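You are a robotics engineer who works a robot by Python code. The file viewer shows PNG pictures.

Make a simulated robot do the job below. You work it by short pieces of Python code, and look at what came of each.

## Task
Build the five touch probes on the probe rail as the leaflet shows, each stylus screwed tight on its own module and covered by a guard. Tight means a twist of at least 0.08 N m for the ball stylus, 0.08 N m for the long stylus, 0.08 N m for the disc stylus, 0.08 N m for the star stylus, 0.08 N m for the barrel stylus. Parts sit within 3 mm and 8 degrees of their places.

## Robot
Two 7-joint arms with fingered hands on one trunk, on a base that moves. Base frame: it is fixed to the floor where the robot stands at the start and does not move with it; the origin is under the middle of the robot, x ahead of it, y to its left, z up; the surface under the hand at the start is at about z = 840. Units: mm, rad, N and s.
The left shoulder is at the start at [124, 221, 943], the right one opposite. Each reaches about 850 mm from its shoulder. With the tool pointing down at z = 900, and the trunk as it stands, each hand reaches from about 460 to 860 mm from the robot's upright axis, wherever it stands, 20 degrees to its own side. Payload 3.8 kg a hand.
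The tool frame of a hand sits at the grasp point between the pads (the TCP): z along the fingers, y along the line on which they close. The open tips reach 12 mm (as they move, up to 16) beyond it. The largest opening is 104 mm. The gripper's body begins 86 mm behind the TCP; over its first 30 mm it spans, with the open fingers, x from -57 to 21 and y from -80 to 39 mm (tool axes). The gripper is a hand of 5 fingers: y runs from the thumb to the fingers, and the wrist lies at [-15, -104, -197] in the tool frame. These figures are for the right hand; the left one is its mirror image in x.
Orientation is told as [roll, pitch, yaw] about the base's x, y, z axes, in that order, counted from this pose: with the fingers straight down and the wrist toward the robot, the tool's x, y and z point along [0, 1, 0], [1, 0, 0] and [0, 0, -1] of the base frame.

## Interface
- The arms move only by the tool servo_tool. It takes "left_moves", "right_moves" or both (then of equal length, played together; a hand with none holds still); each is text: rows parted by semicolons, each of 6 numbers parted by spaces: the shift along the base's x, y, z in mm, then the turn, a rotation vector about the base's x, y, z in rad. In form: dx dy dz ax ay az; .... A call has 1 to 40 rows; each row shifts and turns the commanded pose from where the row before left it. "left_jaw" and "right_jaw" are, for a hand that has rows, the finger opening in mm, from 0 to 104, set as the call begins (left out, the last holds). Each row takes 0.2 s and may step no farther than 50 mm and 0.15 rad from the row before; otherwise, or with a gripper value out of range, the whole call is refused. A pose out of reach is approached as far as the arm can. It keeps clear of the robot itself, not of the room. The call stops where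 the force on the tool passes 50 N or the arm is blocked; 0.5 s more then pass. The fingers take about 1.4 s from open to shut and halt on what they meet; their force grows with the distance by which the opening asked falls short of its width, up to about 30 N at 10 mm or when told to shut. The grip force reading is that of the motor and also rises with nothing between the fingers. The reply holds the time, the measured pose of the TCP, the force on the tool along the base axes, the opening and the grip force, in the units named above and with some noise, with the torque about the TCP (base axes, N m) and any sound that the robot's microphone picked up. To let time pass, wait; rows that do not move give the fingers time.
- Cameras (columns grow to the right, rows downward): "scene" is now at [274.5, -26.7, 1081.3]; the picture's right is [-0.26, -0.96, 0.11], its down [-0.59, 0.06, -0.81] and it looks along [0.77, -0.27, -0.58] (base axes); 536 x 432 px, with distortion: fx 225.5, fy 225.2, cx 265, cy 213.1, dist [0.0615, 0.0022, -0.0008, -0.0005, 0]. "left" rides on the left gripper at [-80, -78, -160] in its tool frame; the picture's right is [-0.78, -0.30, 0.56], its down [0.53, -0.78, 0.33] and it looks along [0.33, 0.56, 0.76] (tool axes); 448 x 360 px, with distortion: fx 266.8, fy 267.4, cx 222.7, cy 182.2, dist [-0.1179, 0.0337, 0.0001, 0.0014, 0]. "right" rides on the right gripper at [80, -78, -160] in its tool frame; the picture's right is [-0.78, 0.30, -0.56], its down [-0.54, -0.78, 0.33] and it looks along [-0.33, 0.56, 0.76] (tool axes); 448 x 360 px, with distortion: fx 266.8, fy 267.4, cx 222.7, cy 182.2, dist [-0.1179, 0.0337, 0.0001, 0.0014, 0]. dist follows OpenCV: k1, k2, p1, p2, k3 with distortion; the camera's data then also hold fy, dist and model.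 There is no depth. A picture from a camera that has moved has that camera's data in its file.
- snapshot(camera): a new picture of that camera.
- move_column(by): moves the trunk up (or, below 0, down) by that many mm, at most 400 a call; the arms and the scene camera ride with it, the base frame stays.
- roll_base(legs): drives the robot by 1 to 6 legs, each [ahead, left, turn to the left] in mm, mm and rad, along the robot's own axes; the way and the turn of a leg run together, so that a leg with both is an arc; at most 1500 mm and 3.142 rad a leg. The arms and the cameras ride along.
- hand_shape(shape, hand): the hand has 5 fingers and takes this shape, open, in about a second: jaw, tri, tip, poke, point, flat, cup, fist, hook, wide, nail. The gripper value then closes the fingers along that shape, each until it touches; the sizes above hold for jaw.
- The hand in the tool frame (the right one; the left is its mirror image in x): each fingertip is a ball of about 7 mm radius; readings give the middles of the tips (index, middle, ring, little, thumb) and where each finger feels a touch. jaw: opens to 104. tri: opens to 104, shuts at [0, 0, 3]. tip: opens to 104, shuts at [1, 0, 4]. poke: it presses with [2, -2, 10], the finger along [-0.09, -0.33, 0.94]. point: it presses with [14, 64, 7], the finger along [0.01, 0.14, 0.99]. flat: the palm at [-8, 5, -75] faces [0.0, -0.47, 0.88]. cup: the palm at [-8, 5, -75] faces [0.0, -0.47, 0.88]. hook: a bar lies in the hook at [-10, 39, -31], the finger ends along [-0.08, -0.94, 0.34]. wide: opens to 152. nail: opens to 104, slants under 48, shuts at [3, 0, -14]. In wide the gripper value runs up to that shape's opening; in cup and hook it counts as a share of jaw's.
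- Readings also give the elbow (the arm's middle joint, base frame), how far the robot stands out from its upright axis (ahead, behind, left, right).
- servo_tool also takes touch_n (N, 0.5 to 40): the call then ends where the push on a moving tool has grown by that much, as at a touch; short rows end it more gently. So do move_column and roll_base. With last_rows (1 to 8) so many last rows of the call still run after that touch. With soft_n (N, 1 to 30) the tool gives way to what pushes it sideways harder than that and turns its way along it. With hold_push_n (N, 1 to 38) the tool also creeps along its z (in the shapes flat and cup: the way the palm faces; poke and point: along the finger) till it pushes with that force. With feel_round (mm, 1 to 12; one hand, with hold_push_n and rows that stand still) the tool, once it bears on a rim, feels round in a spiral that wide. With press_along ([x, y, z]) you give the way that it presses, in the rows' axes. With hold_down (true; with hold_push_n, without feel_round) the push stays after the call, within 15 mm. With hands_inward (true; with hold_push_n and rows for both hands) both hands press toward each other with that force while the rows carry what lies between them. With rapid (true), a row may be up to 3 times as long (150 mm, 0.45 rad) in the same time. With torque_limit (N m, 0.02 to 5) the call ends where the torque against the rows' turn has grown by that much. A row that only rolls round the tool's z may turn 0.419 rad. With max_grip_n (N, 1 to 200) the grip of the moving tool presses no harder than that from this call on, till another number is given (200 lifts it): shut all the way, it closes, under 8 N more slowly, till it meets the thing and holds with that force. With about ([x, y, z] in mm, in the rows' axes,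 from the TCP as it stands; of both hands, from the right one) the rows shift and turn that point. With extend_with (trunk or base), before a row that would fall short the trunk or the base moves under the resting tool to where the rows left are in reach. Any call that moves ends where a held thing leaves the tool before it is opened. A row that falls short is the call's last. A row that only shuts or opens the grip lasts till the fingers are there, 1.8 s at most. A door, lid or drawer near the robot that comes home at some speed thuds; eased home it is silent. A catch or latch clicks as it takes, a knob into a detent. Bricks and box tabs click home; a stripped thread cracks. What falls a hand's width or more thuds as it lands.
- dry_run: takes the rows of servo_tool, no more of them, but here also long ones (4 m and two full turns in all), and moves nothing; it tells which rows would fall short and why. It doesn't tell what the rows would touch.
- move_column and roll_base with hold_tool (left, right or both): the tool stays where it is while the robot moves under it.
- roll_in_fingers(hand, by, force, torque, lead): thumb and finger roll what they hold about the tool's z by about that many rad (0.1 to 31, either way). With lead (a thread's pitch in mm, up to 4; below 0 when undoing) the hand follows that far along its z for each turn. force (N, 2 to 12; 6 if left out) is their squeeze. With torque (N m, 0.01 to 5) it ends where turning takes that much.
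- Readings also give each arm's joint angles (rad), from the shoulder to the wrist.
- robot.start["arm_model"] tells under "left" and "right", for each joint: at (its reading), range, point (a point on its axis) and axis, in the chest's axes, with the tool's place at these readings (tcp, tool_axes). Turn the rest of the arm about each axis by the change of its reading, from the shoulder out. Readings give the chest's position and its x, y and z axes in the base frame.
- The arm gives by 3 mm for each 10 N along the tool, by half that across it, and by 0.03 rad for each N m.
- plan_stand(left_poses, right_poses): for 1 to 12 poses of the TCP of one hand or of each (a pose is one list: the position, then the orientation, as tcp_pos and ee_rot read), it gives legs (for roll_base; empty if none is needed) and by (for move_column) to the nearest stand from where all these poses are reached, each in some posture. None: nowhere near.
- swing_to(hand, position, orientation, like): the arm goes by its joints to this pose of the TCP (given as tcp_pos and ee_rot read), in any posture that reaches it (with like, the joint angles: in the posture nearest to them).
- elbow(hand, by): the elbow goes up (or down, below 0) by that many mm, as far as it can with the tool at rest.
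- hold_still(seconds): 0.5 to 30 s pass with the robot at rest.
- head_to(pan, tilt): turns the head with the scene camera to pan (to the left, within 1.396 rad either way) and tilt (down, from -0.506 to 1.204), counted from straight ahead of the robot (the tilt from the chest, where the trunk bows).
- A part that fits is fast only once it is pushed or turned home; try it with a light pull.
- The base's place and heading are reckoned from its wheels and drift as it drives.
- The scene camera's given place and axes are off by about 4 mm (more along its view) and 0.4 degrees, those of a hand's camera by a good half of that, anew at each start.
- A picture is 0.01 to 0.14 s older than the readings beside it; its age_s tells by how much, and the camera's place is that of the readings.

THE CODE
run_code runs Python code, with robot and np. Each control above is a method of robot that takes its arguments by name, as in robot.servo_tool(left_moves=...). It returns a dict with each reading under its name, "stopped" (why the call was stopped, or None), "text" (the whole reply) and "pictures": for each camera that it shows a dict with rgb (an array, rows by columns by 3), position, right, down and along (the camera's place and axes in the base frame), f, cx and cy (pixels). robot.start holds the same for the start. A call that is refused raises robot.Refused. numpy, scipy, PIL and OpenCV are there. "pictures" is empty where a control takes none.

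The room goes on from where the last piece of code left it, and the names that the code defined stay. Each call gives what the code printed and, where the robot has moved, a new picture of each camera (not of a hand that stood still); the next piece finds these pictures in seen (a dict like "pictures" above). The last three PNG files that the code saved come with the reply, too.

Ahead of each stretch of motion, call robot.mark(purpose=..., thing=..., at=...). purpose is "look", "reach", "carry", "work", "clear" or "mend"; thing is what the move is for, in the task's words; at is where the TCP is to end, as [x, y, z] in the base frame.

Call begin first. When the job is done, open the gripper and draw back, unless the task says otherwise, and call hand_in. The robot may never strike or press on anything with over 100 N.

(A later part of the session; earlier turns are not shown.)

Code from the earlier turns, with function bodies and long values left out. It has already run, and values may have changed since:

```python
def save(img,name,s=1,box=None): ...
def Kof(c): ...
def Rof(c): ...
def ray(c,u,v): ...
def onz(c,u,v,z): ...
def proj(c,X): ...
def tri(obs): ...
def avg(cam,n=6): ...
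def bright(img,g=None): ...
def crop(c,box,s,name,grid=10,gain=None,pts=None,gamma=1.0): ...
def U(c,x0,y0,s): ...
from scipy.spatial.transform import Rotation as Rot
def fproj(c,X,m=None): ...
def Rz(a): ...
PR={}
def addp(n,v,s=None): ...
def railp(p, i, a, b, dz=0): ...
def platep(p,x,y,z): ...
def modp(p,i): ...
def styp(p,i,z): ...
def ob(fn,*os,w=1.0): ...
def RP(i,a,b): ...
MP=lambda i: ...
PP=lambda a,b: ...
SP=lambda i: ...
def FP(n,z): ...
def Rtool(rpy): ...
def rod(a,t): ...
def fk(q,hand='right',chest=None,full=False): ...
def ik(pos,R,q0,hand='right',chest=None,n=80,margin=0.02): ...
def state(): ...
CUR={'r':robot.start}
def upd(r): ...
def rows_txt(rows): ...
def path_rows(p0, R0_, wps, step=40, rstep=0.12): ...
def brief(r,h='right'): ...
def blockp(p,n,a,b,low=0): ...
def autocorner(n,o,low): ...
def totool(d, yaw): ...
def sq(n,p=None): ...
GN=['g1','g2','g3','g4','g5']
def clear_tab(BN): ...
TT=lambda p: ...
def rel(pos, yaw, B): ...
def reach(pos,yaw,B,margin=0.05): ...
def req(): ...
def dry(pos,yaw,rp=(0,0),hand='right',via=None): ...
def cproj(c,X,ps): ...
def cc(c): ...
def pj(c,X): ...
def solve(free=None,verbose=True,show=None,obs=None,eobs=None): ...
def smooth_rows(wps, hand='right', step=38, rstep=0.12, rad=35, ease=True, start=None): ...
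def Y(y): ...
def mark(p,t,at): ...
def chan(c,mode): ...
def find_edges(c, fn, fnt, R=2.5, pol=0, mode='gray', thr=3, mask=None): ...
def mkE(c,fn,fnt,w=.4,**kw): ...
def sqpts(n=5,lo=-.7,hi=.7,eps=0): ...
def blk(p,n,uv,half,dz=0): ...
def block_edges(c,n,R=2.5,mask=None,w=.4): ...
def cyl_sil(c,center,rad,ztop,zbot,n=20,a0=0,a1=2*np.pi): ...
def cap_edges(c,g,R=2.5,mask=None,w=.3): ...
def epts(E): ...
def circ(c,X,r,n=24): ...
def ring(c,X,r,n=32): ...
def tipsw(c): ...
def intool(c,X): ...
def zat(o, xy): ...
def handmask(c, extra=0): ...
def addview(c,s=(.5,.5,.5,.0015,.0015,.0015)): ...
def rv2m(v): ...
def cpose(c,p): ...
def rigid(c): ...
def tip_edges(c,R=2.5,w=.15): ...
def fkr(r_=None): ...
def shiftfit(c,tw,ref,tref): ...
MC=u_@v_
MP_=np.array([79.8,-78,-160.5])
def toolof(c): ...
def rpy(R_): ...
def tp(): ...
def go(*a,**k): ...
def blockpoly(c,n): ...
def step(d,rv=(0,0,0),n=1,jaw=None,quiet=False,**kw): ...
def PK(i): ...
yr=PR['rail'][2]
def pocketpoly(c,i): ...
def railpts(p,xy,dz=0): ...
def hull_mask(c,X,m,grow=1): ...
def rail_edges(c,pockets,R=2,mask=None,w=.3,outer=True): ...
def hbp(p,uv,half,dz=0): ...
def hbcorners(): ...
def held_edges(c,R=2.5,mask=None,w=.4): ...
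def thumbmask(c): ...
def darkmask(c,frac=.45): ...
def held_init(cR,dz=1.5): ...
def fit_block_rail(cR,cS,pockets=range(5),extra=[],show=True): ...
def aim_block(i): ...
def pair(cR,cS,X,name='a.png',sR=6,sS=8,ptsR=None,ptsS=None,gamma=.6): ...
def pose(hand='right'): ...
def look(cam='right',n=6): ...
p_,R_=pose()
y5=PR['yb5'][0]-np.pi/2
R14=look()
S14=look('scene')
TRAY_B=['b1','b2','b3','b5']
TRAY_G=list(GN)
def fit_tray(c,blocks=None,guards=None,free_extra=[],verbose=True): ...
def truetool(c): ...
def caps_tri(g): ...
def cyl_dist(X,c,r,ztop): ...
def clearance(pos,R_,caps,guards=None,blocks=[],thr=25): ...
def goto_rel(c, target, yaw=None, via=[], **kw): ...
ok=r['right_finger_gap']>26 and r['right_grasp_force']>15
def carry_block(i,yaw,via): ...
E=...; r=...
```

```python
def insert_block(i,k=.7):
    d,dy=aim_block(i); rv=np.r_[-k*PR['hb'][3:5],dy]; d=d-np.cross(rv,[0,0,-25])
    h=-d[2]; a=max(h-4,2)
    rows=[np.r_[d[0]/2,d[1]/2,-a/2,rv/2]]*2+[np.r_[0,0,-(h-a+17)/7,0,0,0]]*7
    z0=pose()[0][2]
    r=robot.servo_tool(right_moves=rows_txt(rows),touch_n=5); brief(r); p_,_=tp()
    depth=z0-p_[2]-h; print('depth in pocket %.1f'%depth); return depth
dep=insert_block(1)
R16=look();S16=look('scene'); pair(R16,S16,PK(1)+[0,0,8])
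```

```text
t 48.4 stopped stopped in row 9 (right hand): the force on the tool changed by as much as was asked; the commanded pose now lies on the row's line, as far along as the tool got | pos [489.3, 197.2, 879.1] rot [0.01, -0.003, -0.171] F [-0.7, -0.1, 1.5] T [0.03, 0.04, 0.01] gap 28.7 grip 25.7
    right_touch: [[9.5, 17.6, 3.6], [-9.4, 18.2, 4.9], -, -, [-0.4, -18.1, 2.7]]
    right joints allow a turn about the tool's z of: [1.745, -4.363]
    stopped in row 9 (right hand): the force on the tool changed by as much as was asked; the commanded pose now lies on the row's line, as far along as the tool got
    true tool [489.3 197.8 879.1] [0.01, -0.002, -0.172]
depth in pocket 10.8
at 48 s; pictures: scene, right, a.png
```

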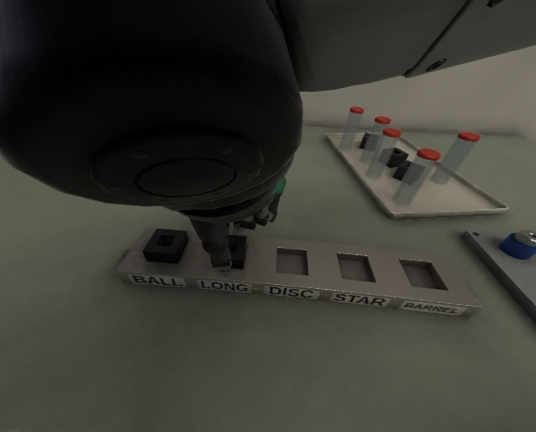

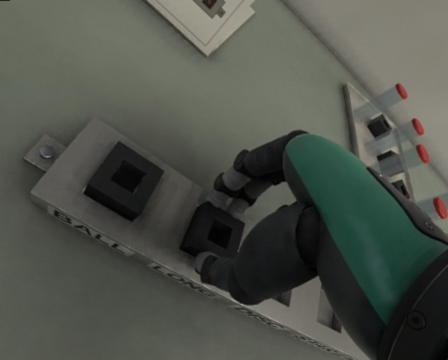

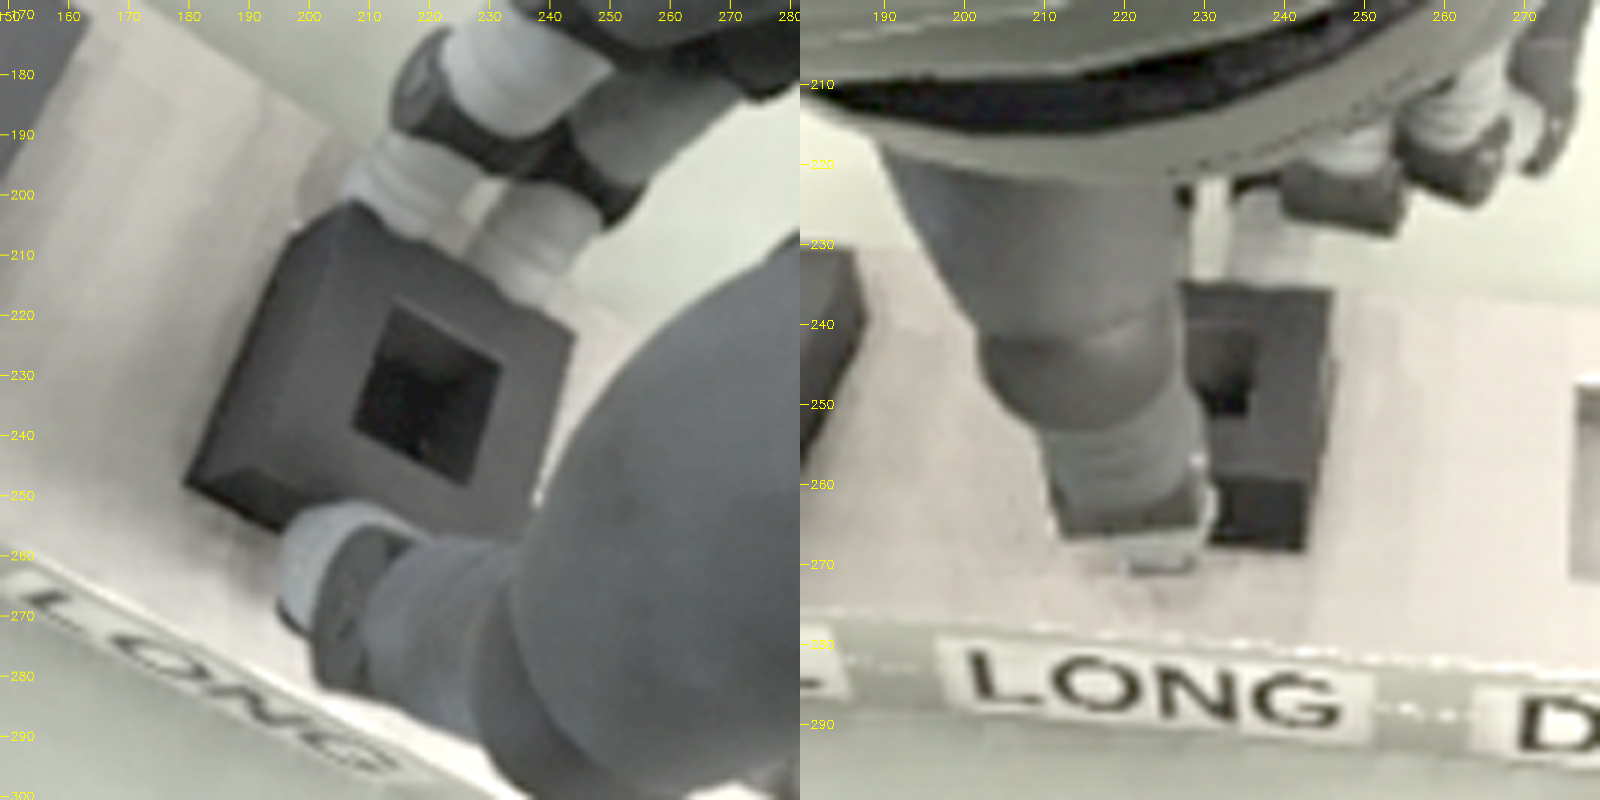

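```python
TRAY_B.remove('b5')
def release_and_reach(n,yaw,jaw,via,zh=955,ztop=985):
    p_,R_=pose()
    mark('clear','black block',np.r_[p_[:2],930])
    step([0,0,0],jaw=jaw,quiet=True)
    mark('reach','black block',np.r_[PR[n],872])
    return go([(np.r_[p_[:2],945],R_)]+[(v,None) for v in via]+[(np.r_[PR[n],ztop],Y(yaw)),(np.r_[PR[n],zh],Y(yaw))],rad=40)
y3=PR['yb3'][0]-np.pi/2
r=release_and_reach('b3',y3,47,[[600,40,980]],zh=950,ztop=975)
R17=look(); E=fit_tray(R17); print(truetool(R17)[0],rpy(truetool(R17)[1]),PR['b3'],y3)
crop(R17,(0,110,270,360),5.5,'a.png',gamma=.7,grid=20,pts=epts(E))
```

```text
t 49.9 stopped None | pos [489.4, 197.3, 878.7] rot [0.011, -0.004, -0.17] F [0.4, 0.1, 0.0] T [0.01, -0.02, 0.0] gap 48.1 grip 0.1
    right_mean force: [0.02, -0.13, 0.4]
    right joints allow a turn about the tool's z of: [1.745, -4.363]
t 53.6 stopped None | pos [824.7, -142.3, 951.0] rot [-0.001, 0.001, -0.588] F [-0.3, 0.3, -0.5] T [0.01, -0.02, -0.04] gap 48.1 grip 0.0
    right joints allow a turn about the tool's z of: [0.349, -0.873]
    elbow [421.0, -147.0, 1049.0] q [2.407, 0.517, -1.759, 0.766, 1.339, -1.405, 0.813]
    true tool [ 825.  -141.7  950.7] [-0.0, 0.002, -0.59]
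v23 [-1.0476, -0.3656, -0.8351, -0.0, -0.0003, 0.0002] +- [0.42, 0.426, 0.68, 0.002, 0.002, 0.002]
rms/max 
edges r0.21 r0.11 r0.16 r0.20 r0.50 r0.26
[ 824.06 -142.04  949.89] [-0.    0.   -0.59] [ 825.28 -141.36] -0.5905836175986008
at 54 s; pictures: scene, right, a.png
```

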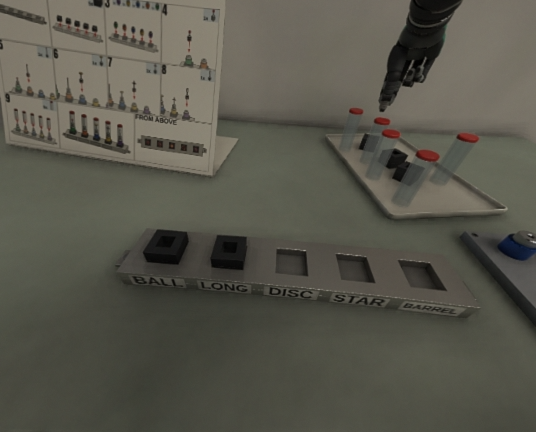

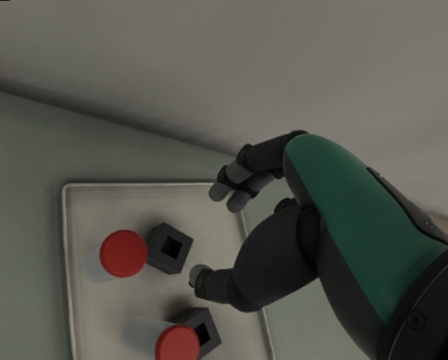

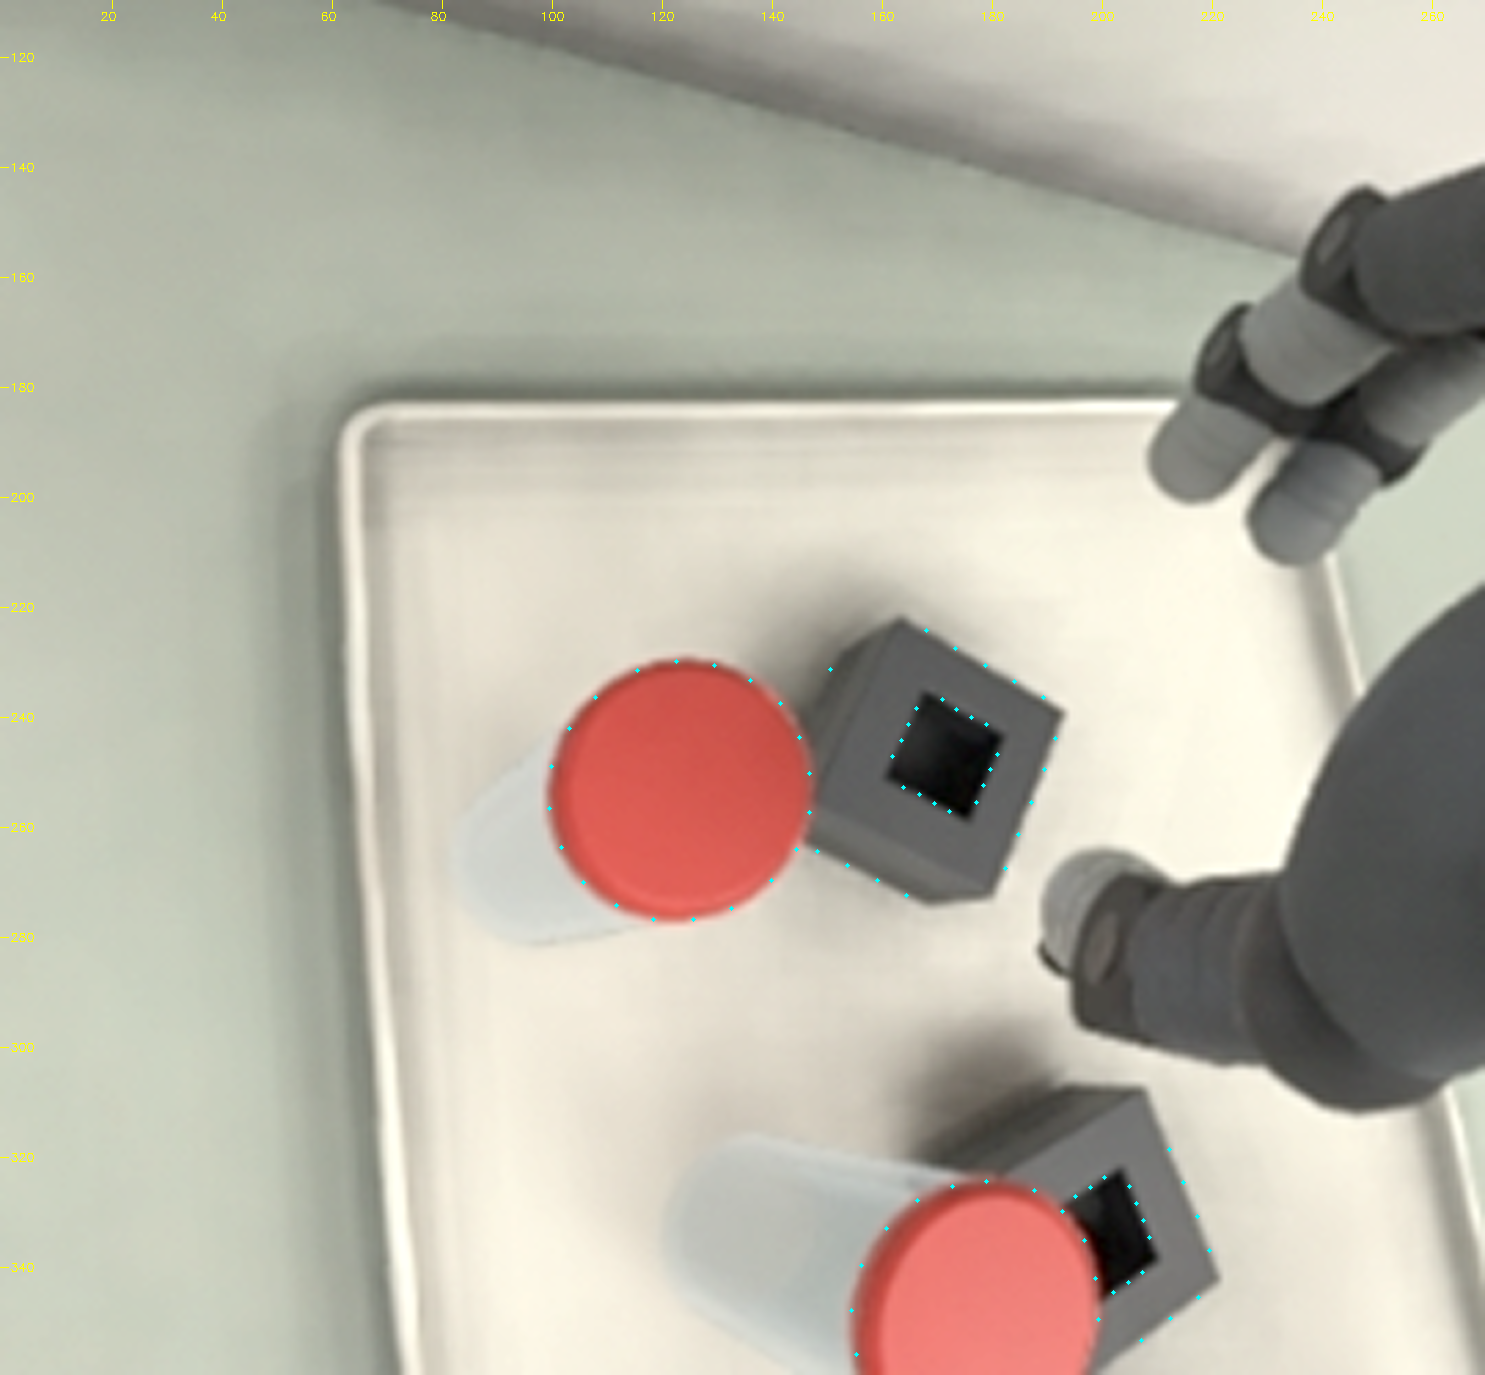

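```python
ey=np.array([np.cos(y3),np.sin(y3)])
r=goto_rel(R17,np.r_[PR['b3']+0.8*ey,871.5],y3,step=22)
R18=look(); E=fit_tray(R18); pt,Rt=truetool(R18); print(pt,PR['b3'],clearance(pt,Rt,caps_tri(48)))
crop(R18,(0,110,270,360),5.5,'a.png',gamma=.7,grid=20,pts=epts(E))
```

```text
t 54.9 stopped None | pos [825.6, -142.0, 870.7] rot [-0.001, 0.0, -0.588] F [0.3, 0.0, 0.0] T [0.01, 0.0, -0.01] gap 48.1 grip 0.2
    right joints allow a turn about the tool's z of: [0.524, -1.222]
    elbow [415.2, -173.6, 1022.4] q [2.323, 0.62, -1.813, 0.965, 1.3, -1.302, 0.96]
    true tool [ 826.6 -142.3  871.3] [-0.001, 0.0, -0.589]
v24 [-0.4733, 0.0435, -0.595, 0.0003, -0.0006, 0.0002] +- [0.29, 0.33, 0.556, 0.002, 0.002, 0.002]
rms/max 
edges r0.11 r0.14 r0.27 r0.14 r0.23 r0.40
[ 826.25 -142.19  870.7 ] [ 825.28 -141.36] {'g3': (10.0, 'thumb'), 'g4': (13.3, 'thumb')}
at 55 s; pictures: scene, right, a.png
```

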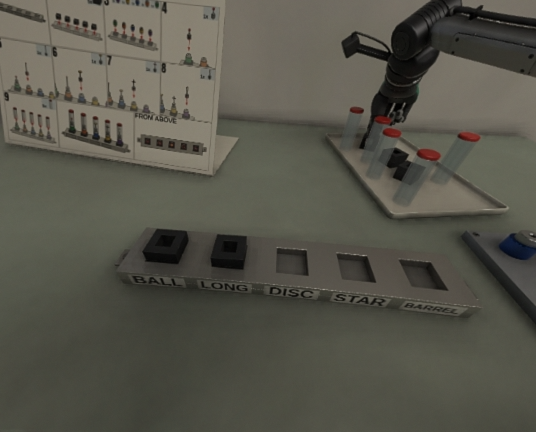

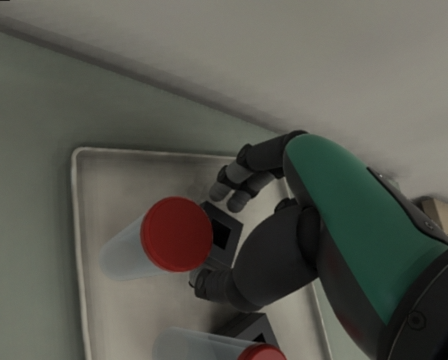

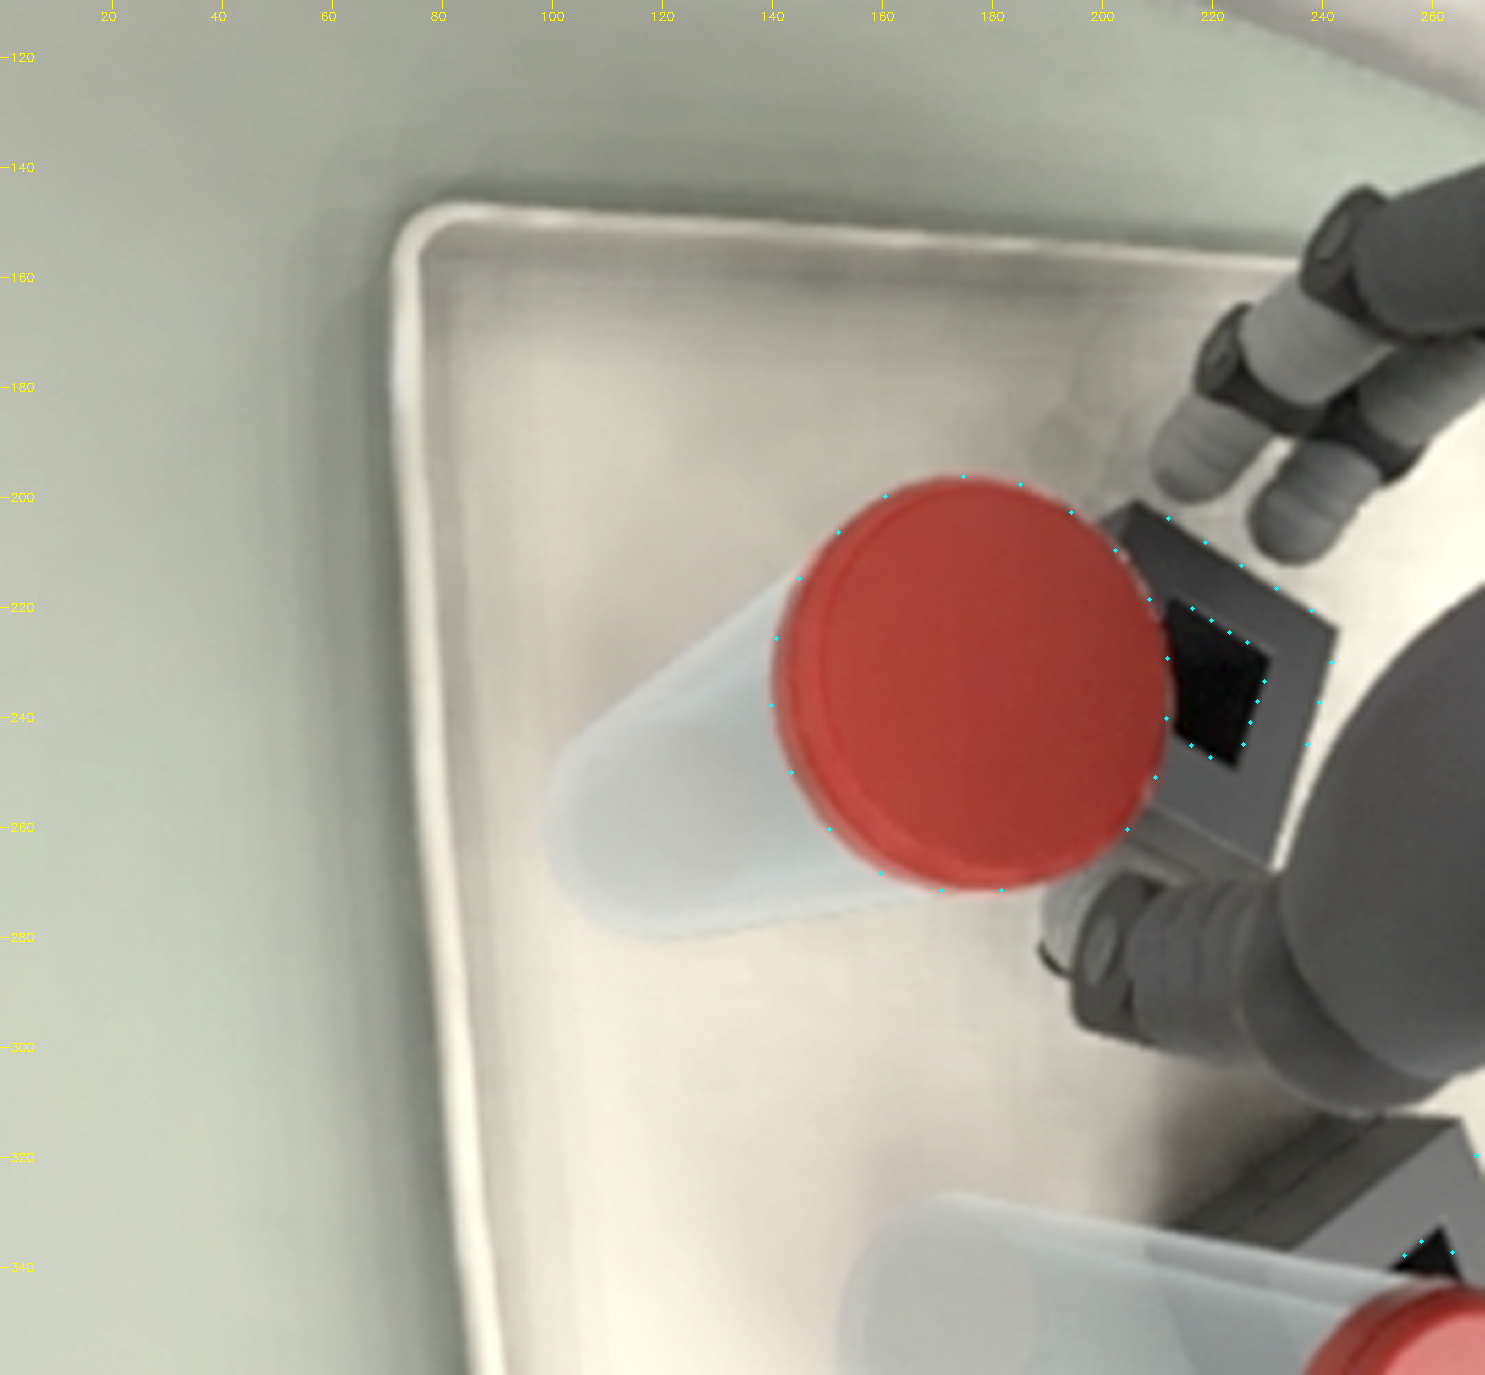

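```python
p_,R_=pose()
for i in(2,3,4):
    for y in(yr,yr+np.pi/2):
        print(i,round(y,2),dry(np.r_[PK(i)[:2],877],y,via=[(np.r_[p_[:2],985],R_),(np.r_[PK(i)[:2],950],Y(y))])[:250])
```

```text
2 -0.18 right hand would fall short: row 3 (row 3: the arm would meet the robot's body; short by 63.0 mm and 0.0 rad; another posture of the arm reaches the last pose; with extend_with the robot looks for a place from which the rows are in reach)
2 1.39 every row is in reach
3 -0.18 right hand would fall short: row 3 (row 3: joint 4 at its end (1 is at the shoulder); short by 13.0 mm and 0.0 rad; the last pose is in reach with the trunk moved by -50.0 mm; with extend_with the robot looks for a place from which the rows are in re
3 1.39 every row is in reach
4 -0.18 right hand would fall short: row 3 (row 3: joint 4 at its end (1 is at the shoulder); short by 50.0 mm and 0.0 rad; the last pose is in reach with the trunk moved by 200.0 mm; with extend_with the robot looks for a place from which the rows are in re
4 1.39 every row is in reach
at 55 s; pictures: scene
```

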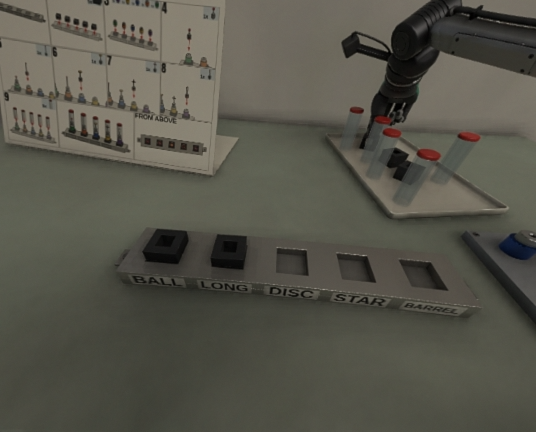

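```python
r=step([0,0,0],jaw=20,quiet=True)
if r['right_finger_gap']>26 and r['right_grasp_force']>15:
    p_,R_=pose(); i=2; yaw=yr+np.pi/2
    mark('carry','black block to the DISC pocket',np.r_[PK(i)[:2],878])
    r=go([(np.r_[p_[:2],940],R_),(np.r_[p_[:2],982],R_),([700,-50,982],Y(0.2)),(np.r_[PK(i)[:2],950],Y(yaw)),(np.r_[PK(i)[:2],903],Y(yaw))],rad=40,rstep=0.14)
    if r:
        TRAY_B.remove('b3')
        R19=look();S19=look('scene')
        E,Eb=fit_block_rail(R19,S19,pockets=[2,3,4]); print(aim_block(2))
```

```text
t 56.2 stopped None | pos [825.6, -141.8, 870.9] rot [-0.001, 0.0, -0.588] F [0.2, 0.4, 0.7] T [-0.01, 0.01, -0.01] gap 30.4 grip 25.2
    right_mean force: [0.0, -0.12, 0.22]
    right_touch: [[8.2, 18.2, 3.8], [-9.1, 18.4, 3.1], -, -, [0.7, -17.7, 1.7]]
    right joints allow a turn about the tool's z of: [0.524, -1.222]
t 60.7 stopped None | pos [477.5, 122.7, 903.6] rot [0.002, 0.002, 1.388] F [-0.4, 0.0, -0.4] T [0.03, 0.01, 0.03] gap 29.7 grip 25.0
    right_touch: [[8.2, 17.3, 3.7], [-9.0, 18.4, 3.2], -, -, [-1.0, -17.9, 2.0]]
    right joints allow a turn about the tool's z of: [3.142, -2.793]
    elbow [333.8, -264.9, 1006.6] q [2.337, 1.042, -1.426, 2.173, 2.101, -1.196, -0.195]
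    true tool [477.4 122.4 903.9] [0.001, 0.001, 1.387]
v25 [0.8224, -0.1441, 0.1127, 0.0002, -0.0005, -0.0015] +- [0.484, 0.452, 0.691, 0.002, 0.002, 0.002]
v26 [0.3974, -0.334, -0.0614, -0.0001, -0.0006, -0.0008] +- [0.47, 0.488, 0.477, 0.001, 0.002, 0.002]
hb [479.324, 122.2706, 905.679, -0.0152, -0.0168, 1.3777] +- [0.379, 0.268, 0.532, 0.011, 0.011, 0.011]
rms/max 
edges r0.16 r0.17 r0.86 s0.29 s0.21 s0.13 s0.64 r0.12 r0.38 r0.14 s0.12 s0.46 s0.21 s0.92
(array([ -2.6 ,   0.32, -14.47]), np.float64(0.013552211597642305))
at 61 s; pictures: scene, right, a.png
```

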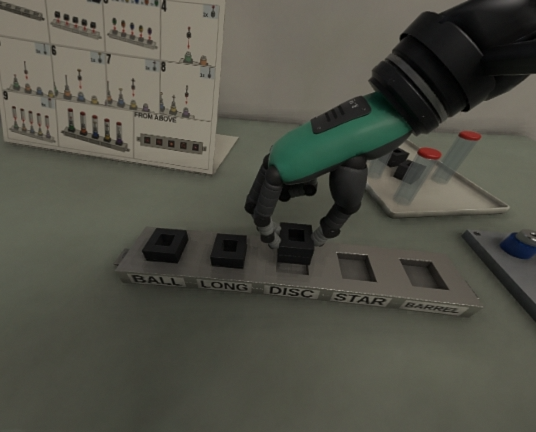

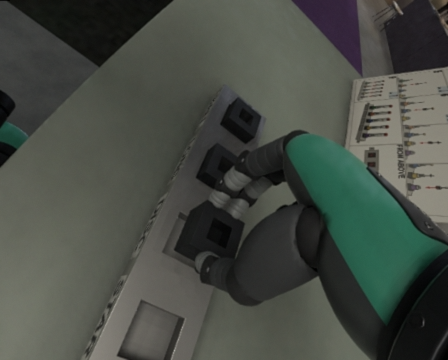

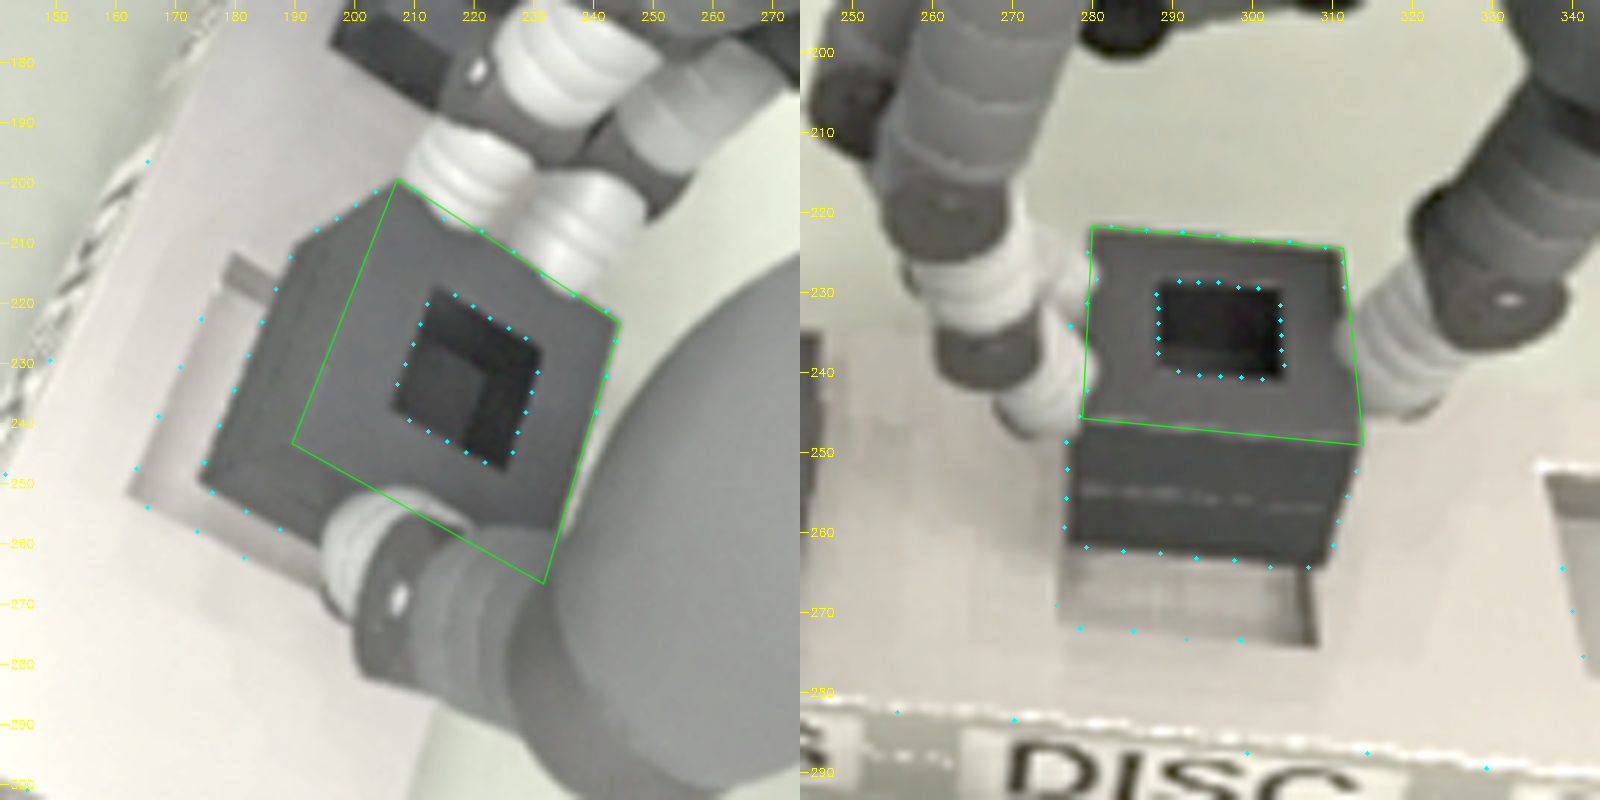

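```python
dep=insert_block(2); print(CUR['r']['right_elbow'])
R20=look();S20=look('scene'); pair(R20,S20,PK(2)+[0,0,8])
for n,o in(('b1','b2'),('b2','b1')):
    for g in(43,):
        for dy in(0,.15,-.15):
          for ox,oy in[(0,0),(4,0),(-4,0),(0,1.5),(0,-1.5)]:
            y=PR['y'+n][0]+dy; R_=Y(y); pos=np.r_[PR[n],871.5]+R_@[ox,oy,0]
            print(n,g,dy,ox,oy,clearance(pos,R_,caps_tri(g),blocks=[o,n],thr=15))
```

```text
t 62.4 stopped stopped in row 6 (right hand): the force on the tool changed by as much as was asked; the commanded pose now lies on the row's line, as far along as the tool got | pos [475.6, 121.9, 889.0] rot [0.019, -0.008, 1.401] F [-0.4, -0.8, -0.8] T [-0.02, 0.01, -0.01] gap 29.5 grip 25.2
    right_touch: [[7.8, 17.8, 3.3], [-9.1, 18.6, 1.8], -, -, [-1.0, -17.9, 1.5]]
    right joints allow a turn about the tool's z of: [3.142, -2.793]
    stopped in row 6 (right hand): the force on the tool changed by as much as was asked; the commanded pose now lies on the row's line, as far along as the tool got
    true tool [476.  122.  888.7] [0.018, -0.008, 1.4]
depth in pocket 0.8
[330.8, -268.0, 999.4]
b1 43 0 0 0 {'g2': (8.1, 'index'), 'g5': (14.3, 'little'), 'b2': (-0.0, 'middle'), 'b1': (2.8, 'thumb')}
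b1 43 0 4 0 {'g2': (4.2, 'index'), 'b2': (3.1, 'middle'), 'b1': (2.8, 'thumb')}
b1 43 0 -4 0 {'g2': (12.1, 'index'), 'g5': (13.8, 'little'), 'b2': (-2.1, 'middle'), 'b1': (2.8, 'thumb')}
b1 43 0 0 1.5 {'g2': (7.9, 'index'), 'b2': (-0.8, 'middle'), 'b1': (1.3, 'thumb')}
b1 43 0 0 -1.5 {'g2': (8.4, 'index'), 'g5': (12.8, 'little'), 'b2': (0.7, 'middle'), 'b1': (2.3, 'index')}
b1 43 0.15 0 0 {'g2': (3.1, 'index'), 'g5': (12.6, 'thumb'), 'b2': (4.0, 'middle'), 'b1': (2.0, 'index')}
b1 43 0.15 4 0 {'g2': (-0.5, 'index'), 'b2': (7.9, 'middle'), 'b1': (1.4, 'index')}
b1 43 0.15 -4 0 {'g2': (6.8, 'index'), 'g5': (8.6, 'thumb'), 'b2': (0.3, 'middle'), 'b1': (1.9, 'thumb')}
b1 43 0.15 0 1.5 {'g2': (2.5, 'index'), 'g5': (12.9, 'thumb'), 'b2': (3.8, 'middle'), 'b1': (1.0, 'thumb')}
b1 43 0.15 0 -1.5 {'g2': (3.8, 'index'), 'g5': (12.3, 'thumb'), 'b2': (4.4, 'middle'), 'b1': (0.6, 'index')}
b1 43 -0.15 0 0 {'g2': (13.7, 'index'), 'g5': (9.6, 'little'), 'b2': (-1.2, 'middle'), 'b1': (2.1, 'middle')}
b1 43 -0.15 4 0 {'g2': (9.7, 'index'), 'g5': (11.4, 'little'), 'b2': (-0.3, 'middle'), 'b1': (1.9, 'thumb')}
b1 43 -0.15 -4 0 {'g5': (8.2, 'little'), 'b2': (-1.8, 'middle'), 'b1': (1.5, 'middle')}
b1 43 -0.15 0 1.5 {'g2': (13.7, 'index'), 'g5': (10.9, 'little'), 'b2': (-2.3, 'middle'), 'b1': (1.0, 'thumb')}
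b1 43 -0.15 0 -1.5 {'g2': (13.8, 'index'), 'g5': (8.2, 'little'), 'b2': (-0.2, 'middle'), 'b1': (0.6, 'middle')}
b2 43 0 0 0 {'g3': (7.6, 'index'), 'b1': (-0.8, 'thumb'), 'b2': (2.8, 'thumb')}
b2 43 0 4 0 {'g3': (3.6, 'index'), 'b1': (-3.2, 'thumb'), 'b2': (2.8, 'thumb')}
b2 43 0 -4 0 {'g3': (11.5, 'index'), 'b1': (2.3, 'thumb'), 'b2': (2.8, 'thumb')}
b2 43 0 0 1.5 {'g3': (7.8, 'index'), 'b1': (-0.1, 'thumb'), 'b2': (1.3, 'thumb')}
b2 43 0 0 -1.5 {'g3': (7.4, 'index'), 'b1': (-1.5, 'thumb'), 'b2': (2.3, 'middle')}
b2 43 0.15 0 0 {'g3': (3.4, 'index'), 'b1': (3.3, 'thumb'), 'b2': (2.0, 'index')}
b2 43 0.15 4 0 {'g3': (-0.6, 'index'), 'b1': (-0.2, 'thumb'), 'b2': (1.4, 'index')}
b2 43 0.15 -4 0 {'g3': (7.4, 'index'), 'b1': (6.9, 'thumb'), 'b2': (1.9, 'thumb')}
b2 43 0.15 0 1.5 {'g3': (3.3, 'index'), 'b1': (3.6, 'thumb'), 'b2': (1.0, 'thumb')}
b2 43 0.15 0 -1.5 {'g3': (3.4, 'index'), 'b1': (3.1, 'thumb'), 'b2': (0.6, 'index')}
b2 43 -0.15 0 0 {'g3': (12.0, 'index'), 'b1': (-3.0, 'thumb'), 'b2': (2.1, 'middle')}
b2 43 -0.15 4 0 {'g3': (8.2, 'index'), 'b1': (-2.0, 'thumb'), 'b2': (1.9, 'thumb')}
b2 43 -0.15 -4 0 {'b1': (-1.5, 'thumb'), 'b2': (1.5, 'middle')}
b2 43 -0.15 0 1.5 {'g3': (12.4, 'index'), 'b1': (-1.7, 'thumb'), 'b2': (1.0, 'thumb')}
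b2 43 -0.15 0 -1.5 {'g3': (11.5, 'index'), 'b1': (-4.4, 'thumb'), 'b2': (0.6, 'middle')}
at 62 s; pictures: scene, right, a.png
```

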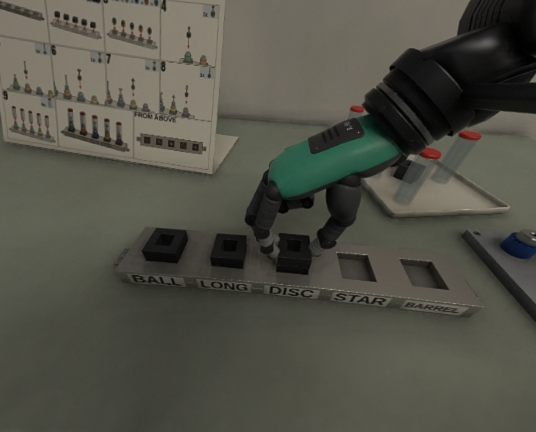

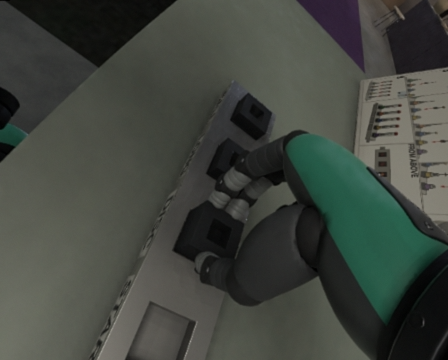

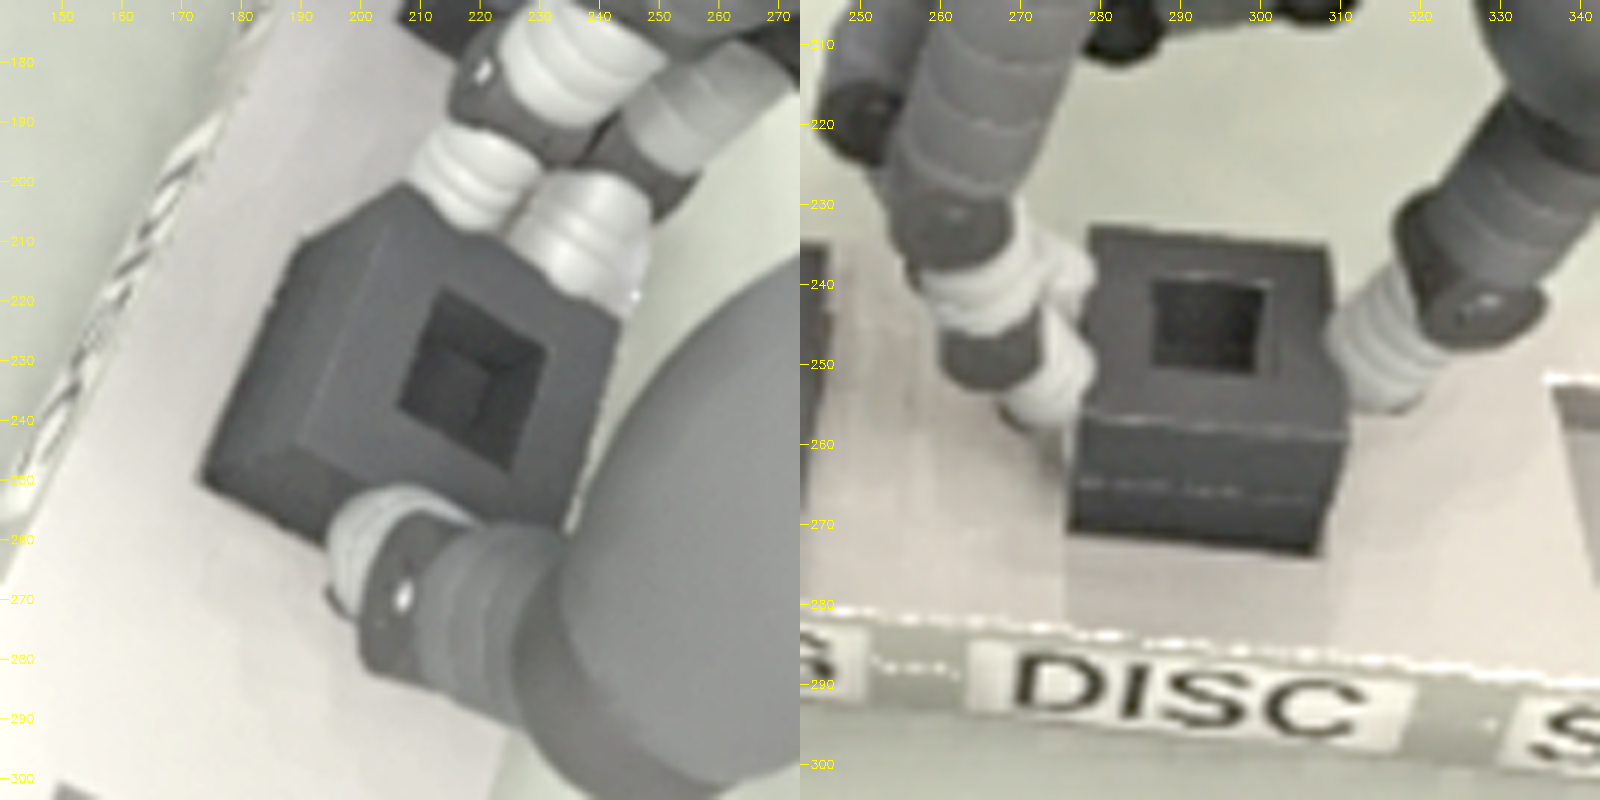

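```python
r=robot.servo_tool(right_moves=rows_txt([[0,0,-2.5,0,0,0]]*6),touch_n=5); brief(r); tp()
R20=look();S20=look('scene'); pair(R20,S20,PK(2)+[0,0,8])
```

```text
t 64.2 stopped stopped in row 6 (right hand): the force on the tool changed by as much as was asked; the commanded pose now lies on the row's line, as far along as the tool got | pos [475.8, 123.7, 879.7] rot [0.017, -0.008, 1.401] F [-1.3, -0.5, 1.0] T [-0.01, 0.0, -0.02] gap 29.5 grip 25.0
    right_touch: [[7.7, 18.2, 4.2], [-9.4, 17.8, 3.7], -, -, [-0.4, -17.7, 2.0]]
    right joints allow a turn about the tool's z of: [3.142, -2.793]
    stopped in row 6 (right hand): the force on the tool changed by as much as was asked; the commanded pose now lies on the row's line, as far along as the tool got
    true tool [475.7 123.1 879.6] [0.016, -0.009, 1.4]
at 64 s; pictures: scene, right, a.png
```

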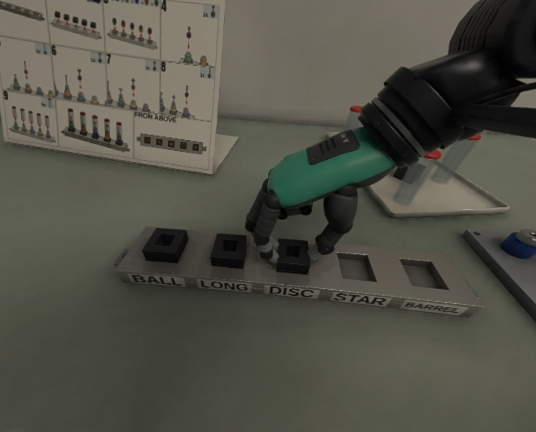

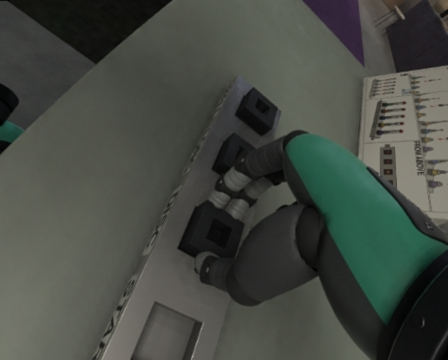

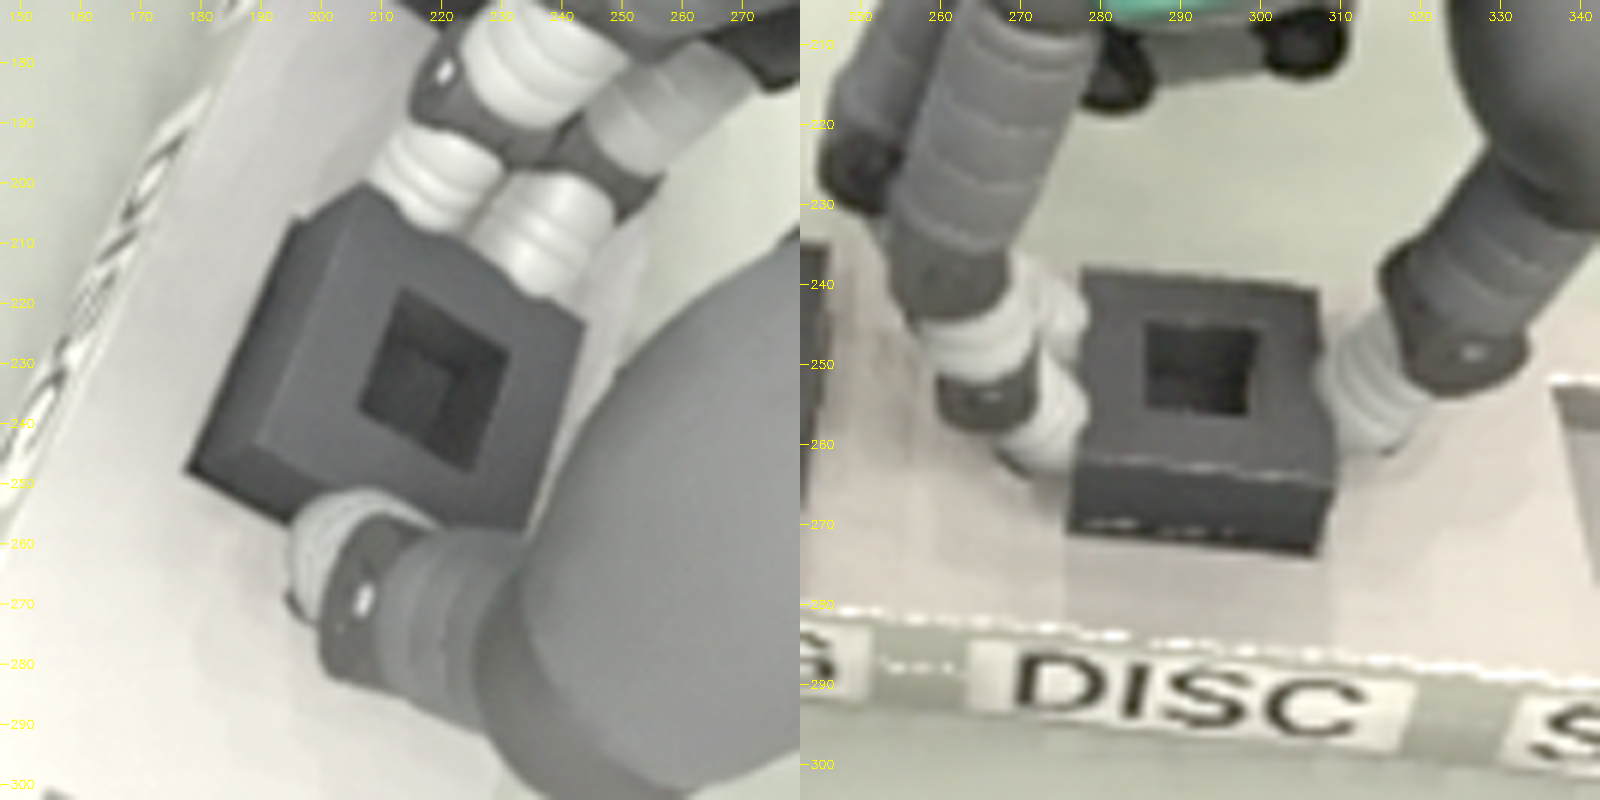

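```python
y2=PR['yb2'][0]+0.10; g2pos=np.r_[PR['b2'],871.5]+Y(y2)@[-4,0.3,0]
print(clearance(g2pos,Y(y2),caps_tri(44),blocks=['b1','b2']))
p_,R_=pose()
mark('clear','black block',np.r_[p_[:2],930])
step([0,0,0],jaw=44,quiet=True)
mark('reach','black block',g2pos)
r=go([(np.r_[p_[:2],945],R_),([600,-20,980],None),(np.r_[g2pos[:2],978],Y(y2)),(np.r_[g2pos[:2],950],Y(y2))],rad=40)
R21=look(); E=fit_tray(R21); print(truetool(R21)[0],rpy(truetool(R21)[1]),g2pos,y2)
```

```text
{'g3': (8.7, 'index'), 'b1': (5.3, 'thumb'), 'b2': (2.5, 'thumb')}
t 65.7 stopped None | pos [475.7, 123.4, 878.0] rot [0.017, -0.009, 1.401] F [-0.1, 0.0, -1.1] T [-0.01, -0.03, 0.01] gap 44.4 grip 0.0
    right_mean force: [-0.25, 0.21, 0.52]
    right joints allow a turn about the tool's z of: [3.142, -2.793]
t 68.9 stopped None | pos [743.0, -160.7, 948.8] rot [-0.004, 0.0, 0.342] F [0.0, -0.8, 0.1] T [-0.01, 0.0, 0.0] gap 44.3 grip 0.0
    right joints allow a turn about the tool's z of: [2.094, -0.698]
    elbow [349.6, -250.3, 1017.2] q [2.354, 0.96, -1.513, 1.176, 1.693, -1.339, -0.098]
    true tool [ 742.8 -160.6  949.6] [-0.005, 0.0, 0.341]
v27 [0.7929, 0.3385, 0.365, 0.0001, -0.0011, -0.0001] +- [0.408, 0.407, 0.44, 0.002, 0.002, 0.002]
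rms/max 
edges r0.17 r0.30 r0.17 r0.13 r0.29 r0.32 r0.31 r0.50
[ 743.8  -160.24  950.09] [-0.01 -0.    0.34] [ 745.14 -159.36  871.5 ] 0.3353654097902493
at 69 s; pictures: scene, right
```

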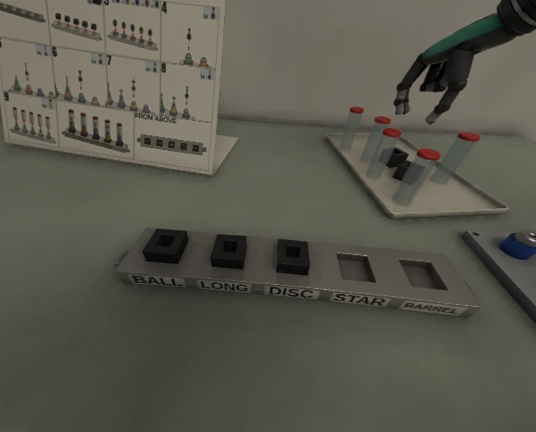

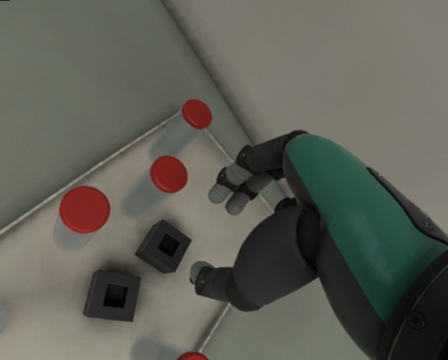

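```python
r=goto_rel(R21,np.r_[g2pos[:2],889],y2,step=25)
R22=look(); E=fit_tray(R22); pt,Rt=truetool(R22); print(pt,g2pos,clearance(pt,Rt,caps_tri(44)))
if np.linalg.norm(pt[:2]-g2pos[:2])<3:
    r=goto_rel(R22,g2pos,y2,step=6,touch_n=4)
    R23=look(); E=fit_tray(R23); pt,Rt=truetool(R23); print(pt,g2pos,clearance(pt,Rt,caps_tri(44),blocks=['b1','b2']))
    crop(R23,(60,140,290,360),6,'a.png',gamma=.7,grid=20,pts=epts(E))
```

```text
t 70.1 stopped None | pos [745.1, -158.1, 887.7] rot [0.003, 0.001, 0.329] F [-0.1, -0.5, 0.2] T [0.02, 0.0, 0.04] gap 44.3 grip 0.0
    right joints allow a turn about the tool's z of: [2.269, -0.873]
    elbow [339.6, -262.1, 994.1] q [2.257, 1.031, -1.553, 1.292, 1.677, -1.206, -0.058]
    true tool [ 745.6 -158.3  888. ] [0.003, 0.001, 0.328]
v28 [0.3088, -0.4315, 0.2189, -0.0009, -0.0011, 0.0009] +- [0.278, 0.301, 0.294, 0.002, 0.002, 0.001]
rms/max 
edges r0.23 r0.22 r0.20 r0.13 r0.49 r0.45 r0.51
[ 746.15 -158.78  888.41] [ 745.14 -159.36  871.5 ] {'g3': (9.9, 'index')}
t 71.6 stopped None | pos [744.5, -158.2, 872.3] rot [0.004, 0.002, 0.34] F [-0.7, -1.1, -0.1] T [0.04, 0.0, 0.04] gap 44.3 grip 0.2
    right joints allow a turn about the tool's z of: [2.269, -0.873]
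    elbow [337.5, -265.7, 989.9] q [2.224, 1.049, -1.553, 1.314, 1.674, -1.178, -0.065]
    true tool [ 744.1 -158.9  872.3] [0.003, 0.002, 0.339]
v29 [0.8542, 0.1881, -0.0316, -0.001, -0.0016, 0.0007] +- [0.248, 0.274, 0.263, 0.002, 0.002, 0.001]
rms/max 
edges r0.24 r0.24 r0.23 r0.15 r0.59 r0.54 r0.62
[ 745.28 -158.78  872.47] [ 745.14 -159.36  871.5 ] {'g3': (8.3, 'index'), 'b1': (5.5, 'thumb'), 'b2': (2.2, 'thumb')}
at 72 s; pictures: scene, right, a.png
```

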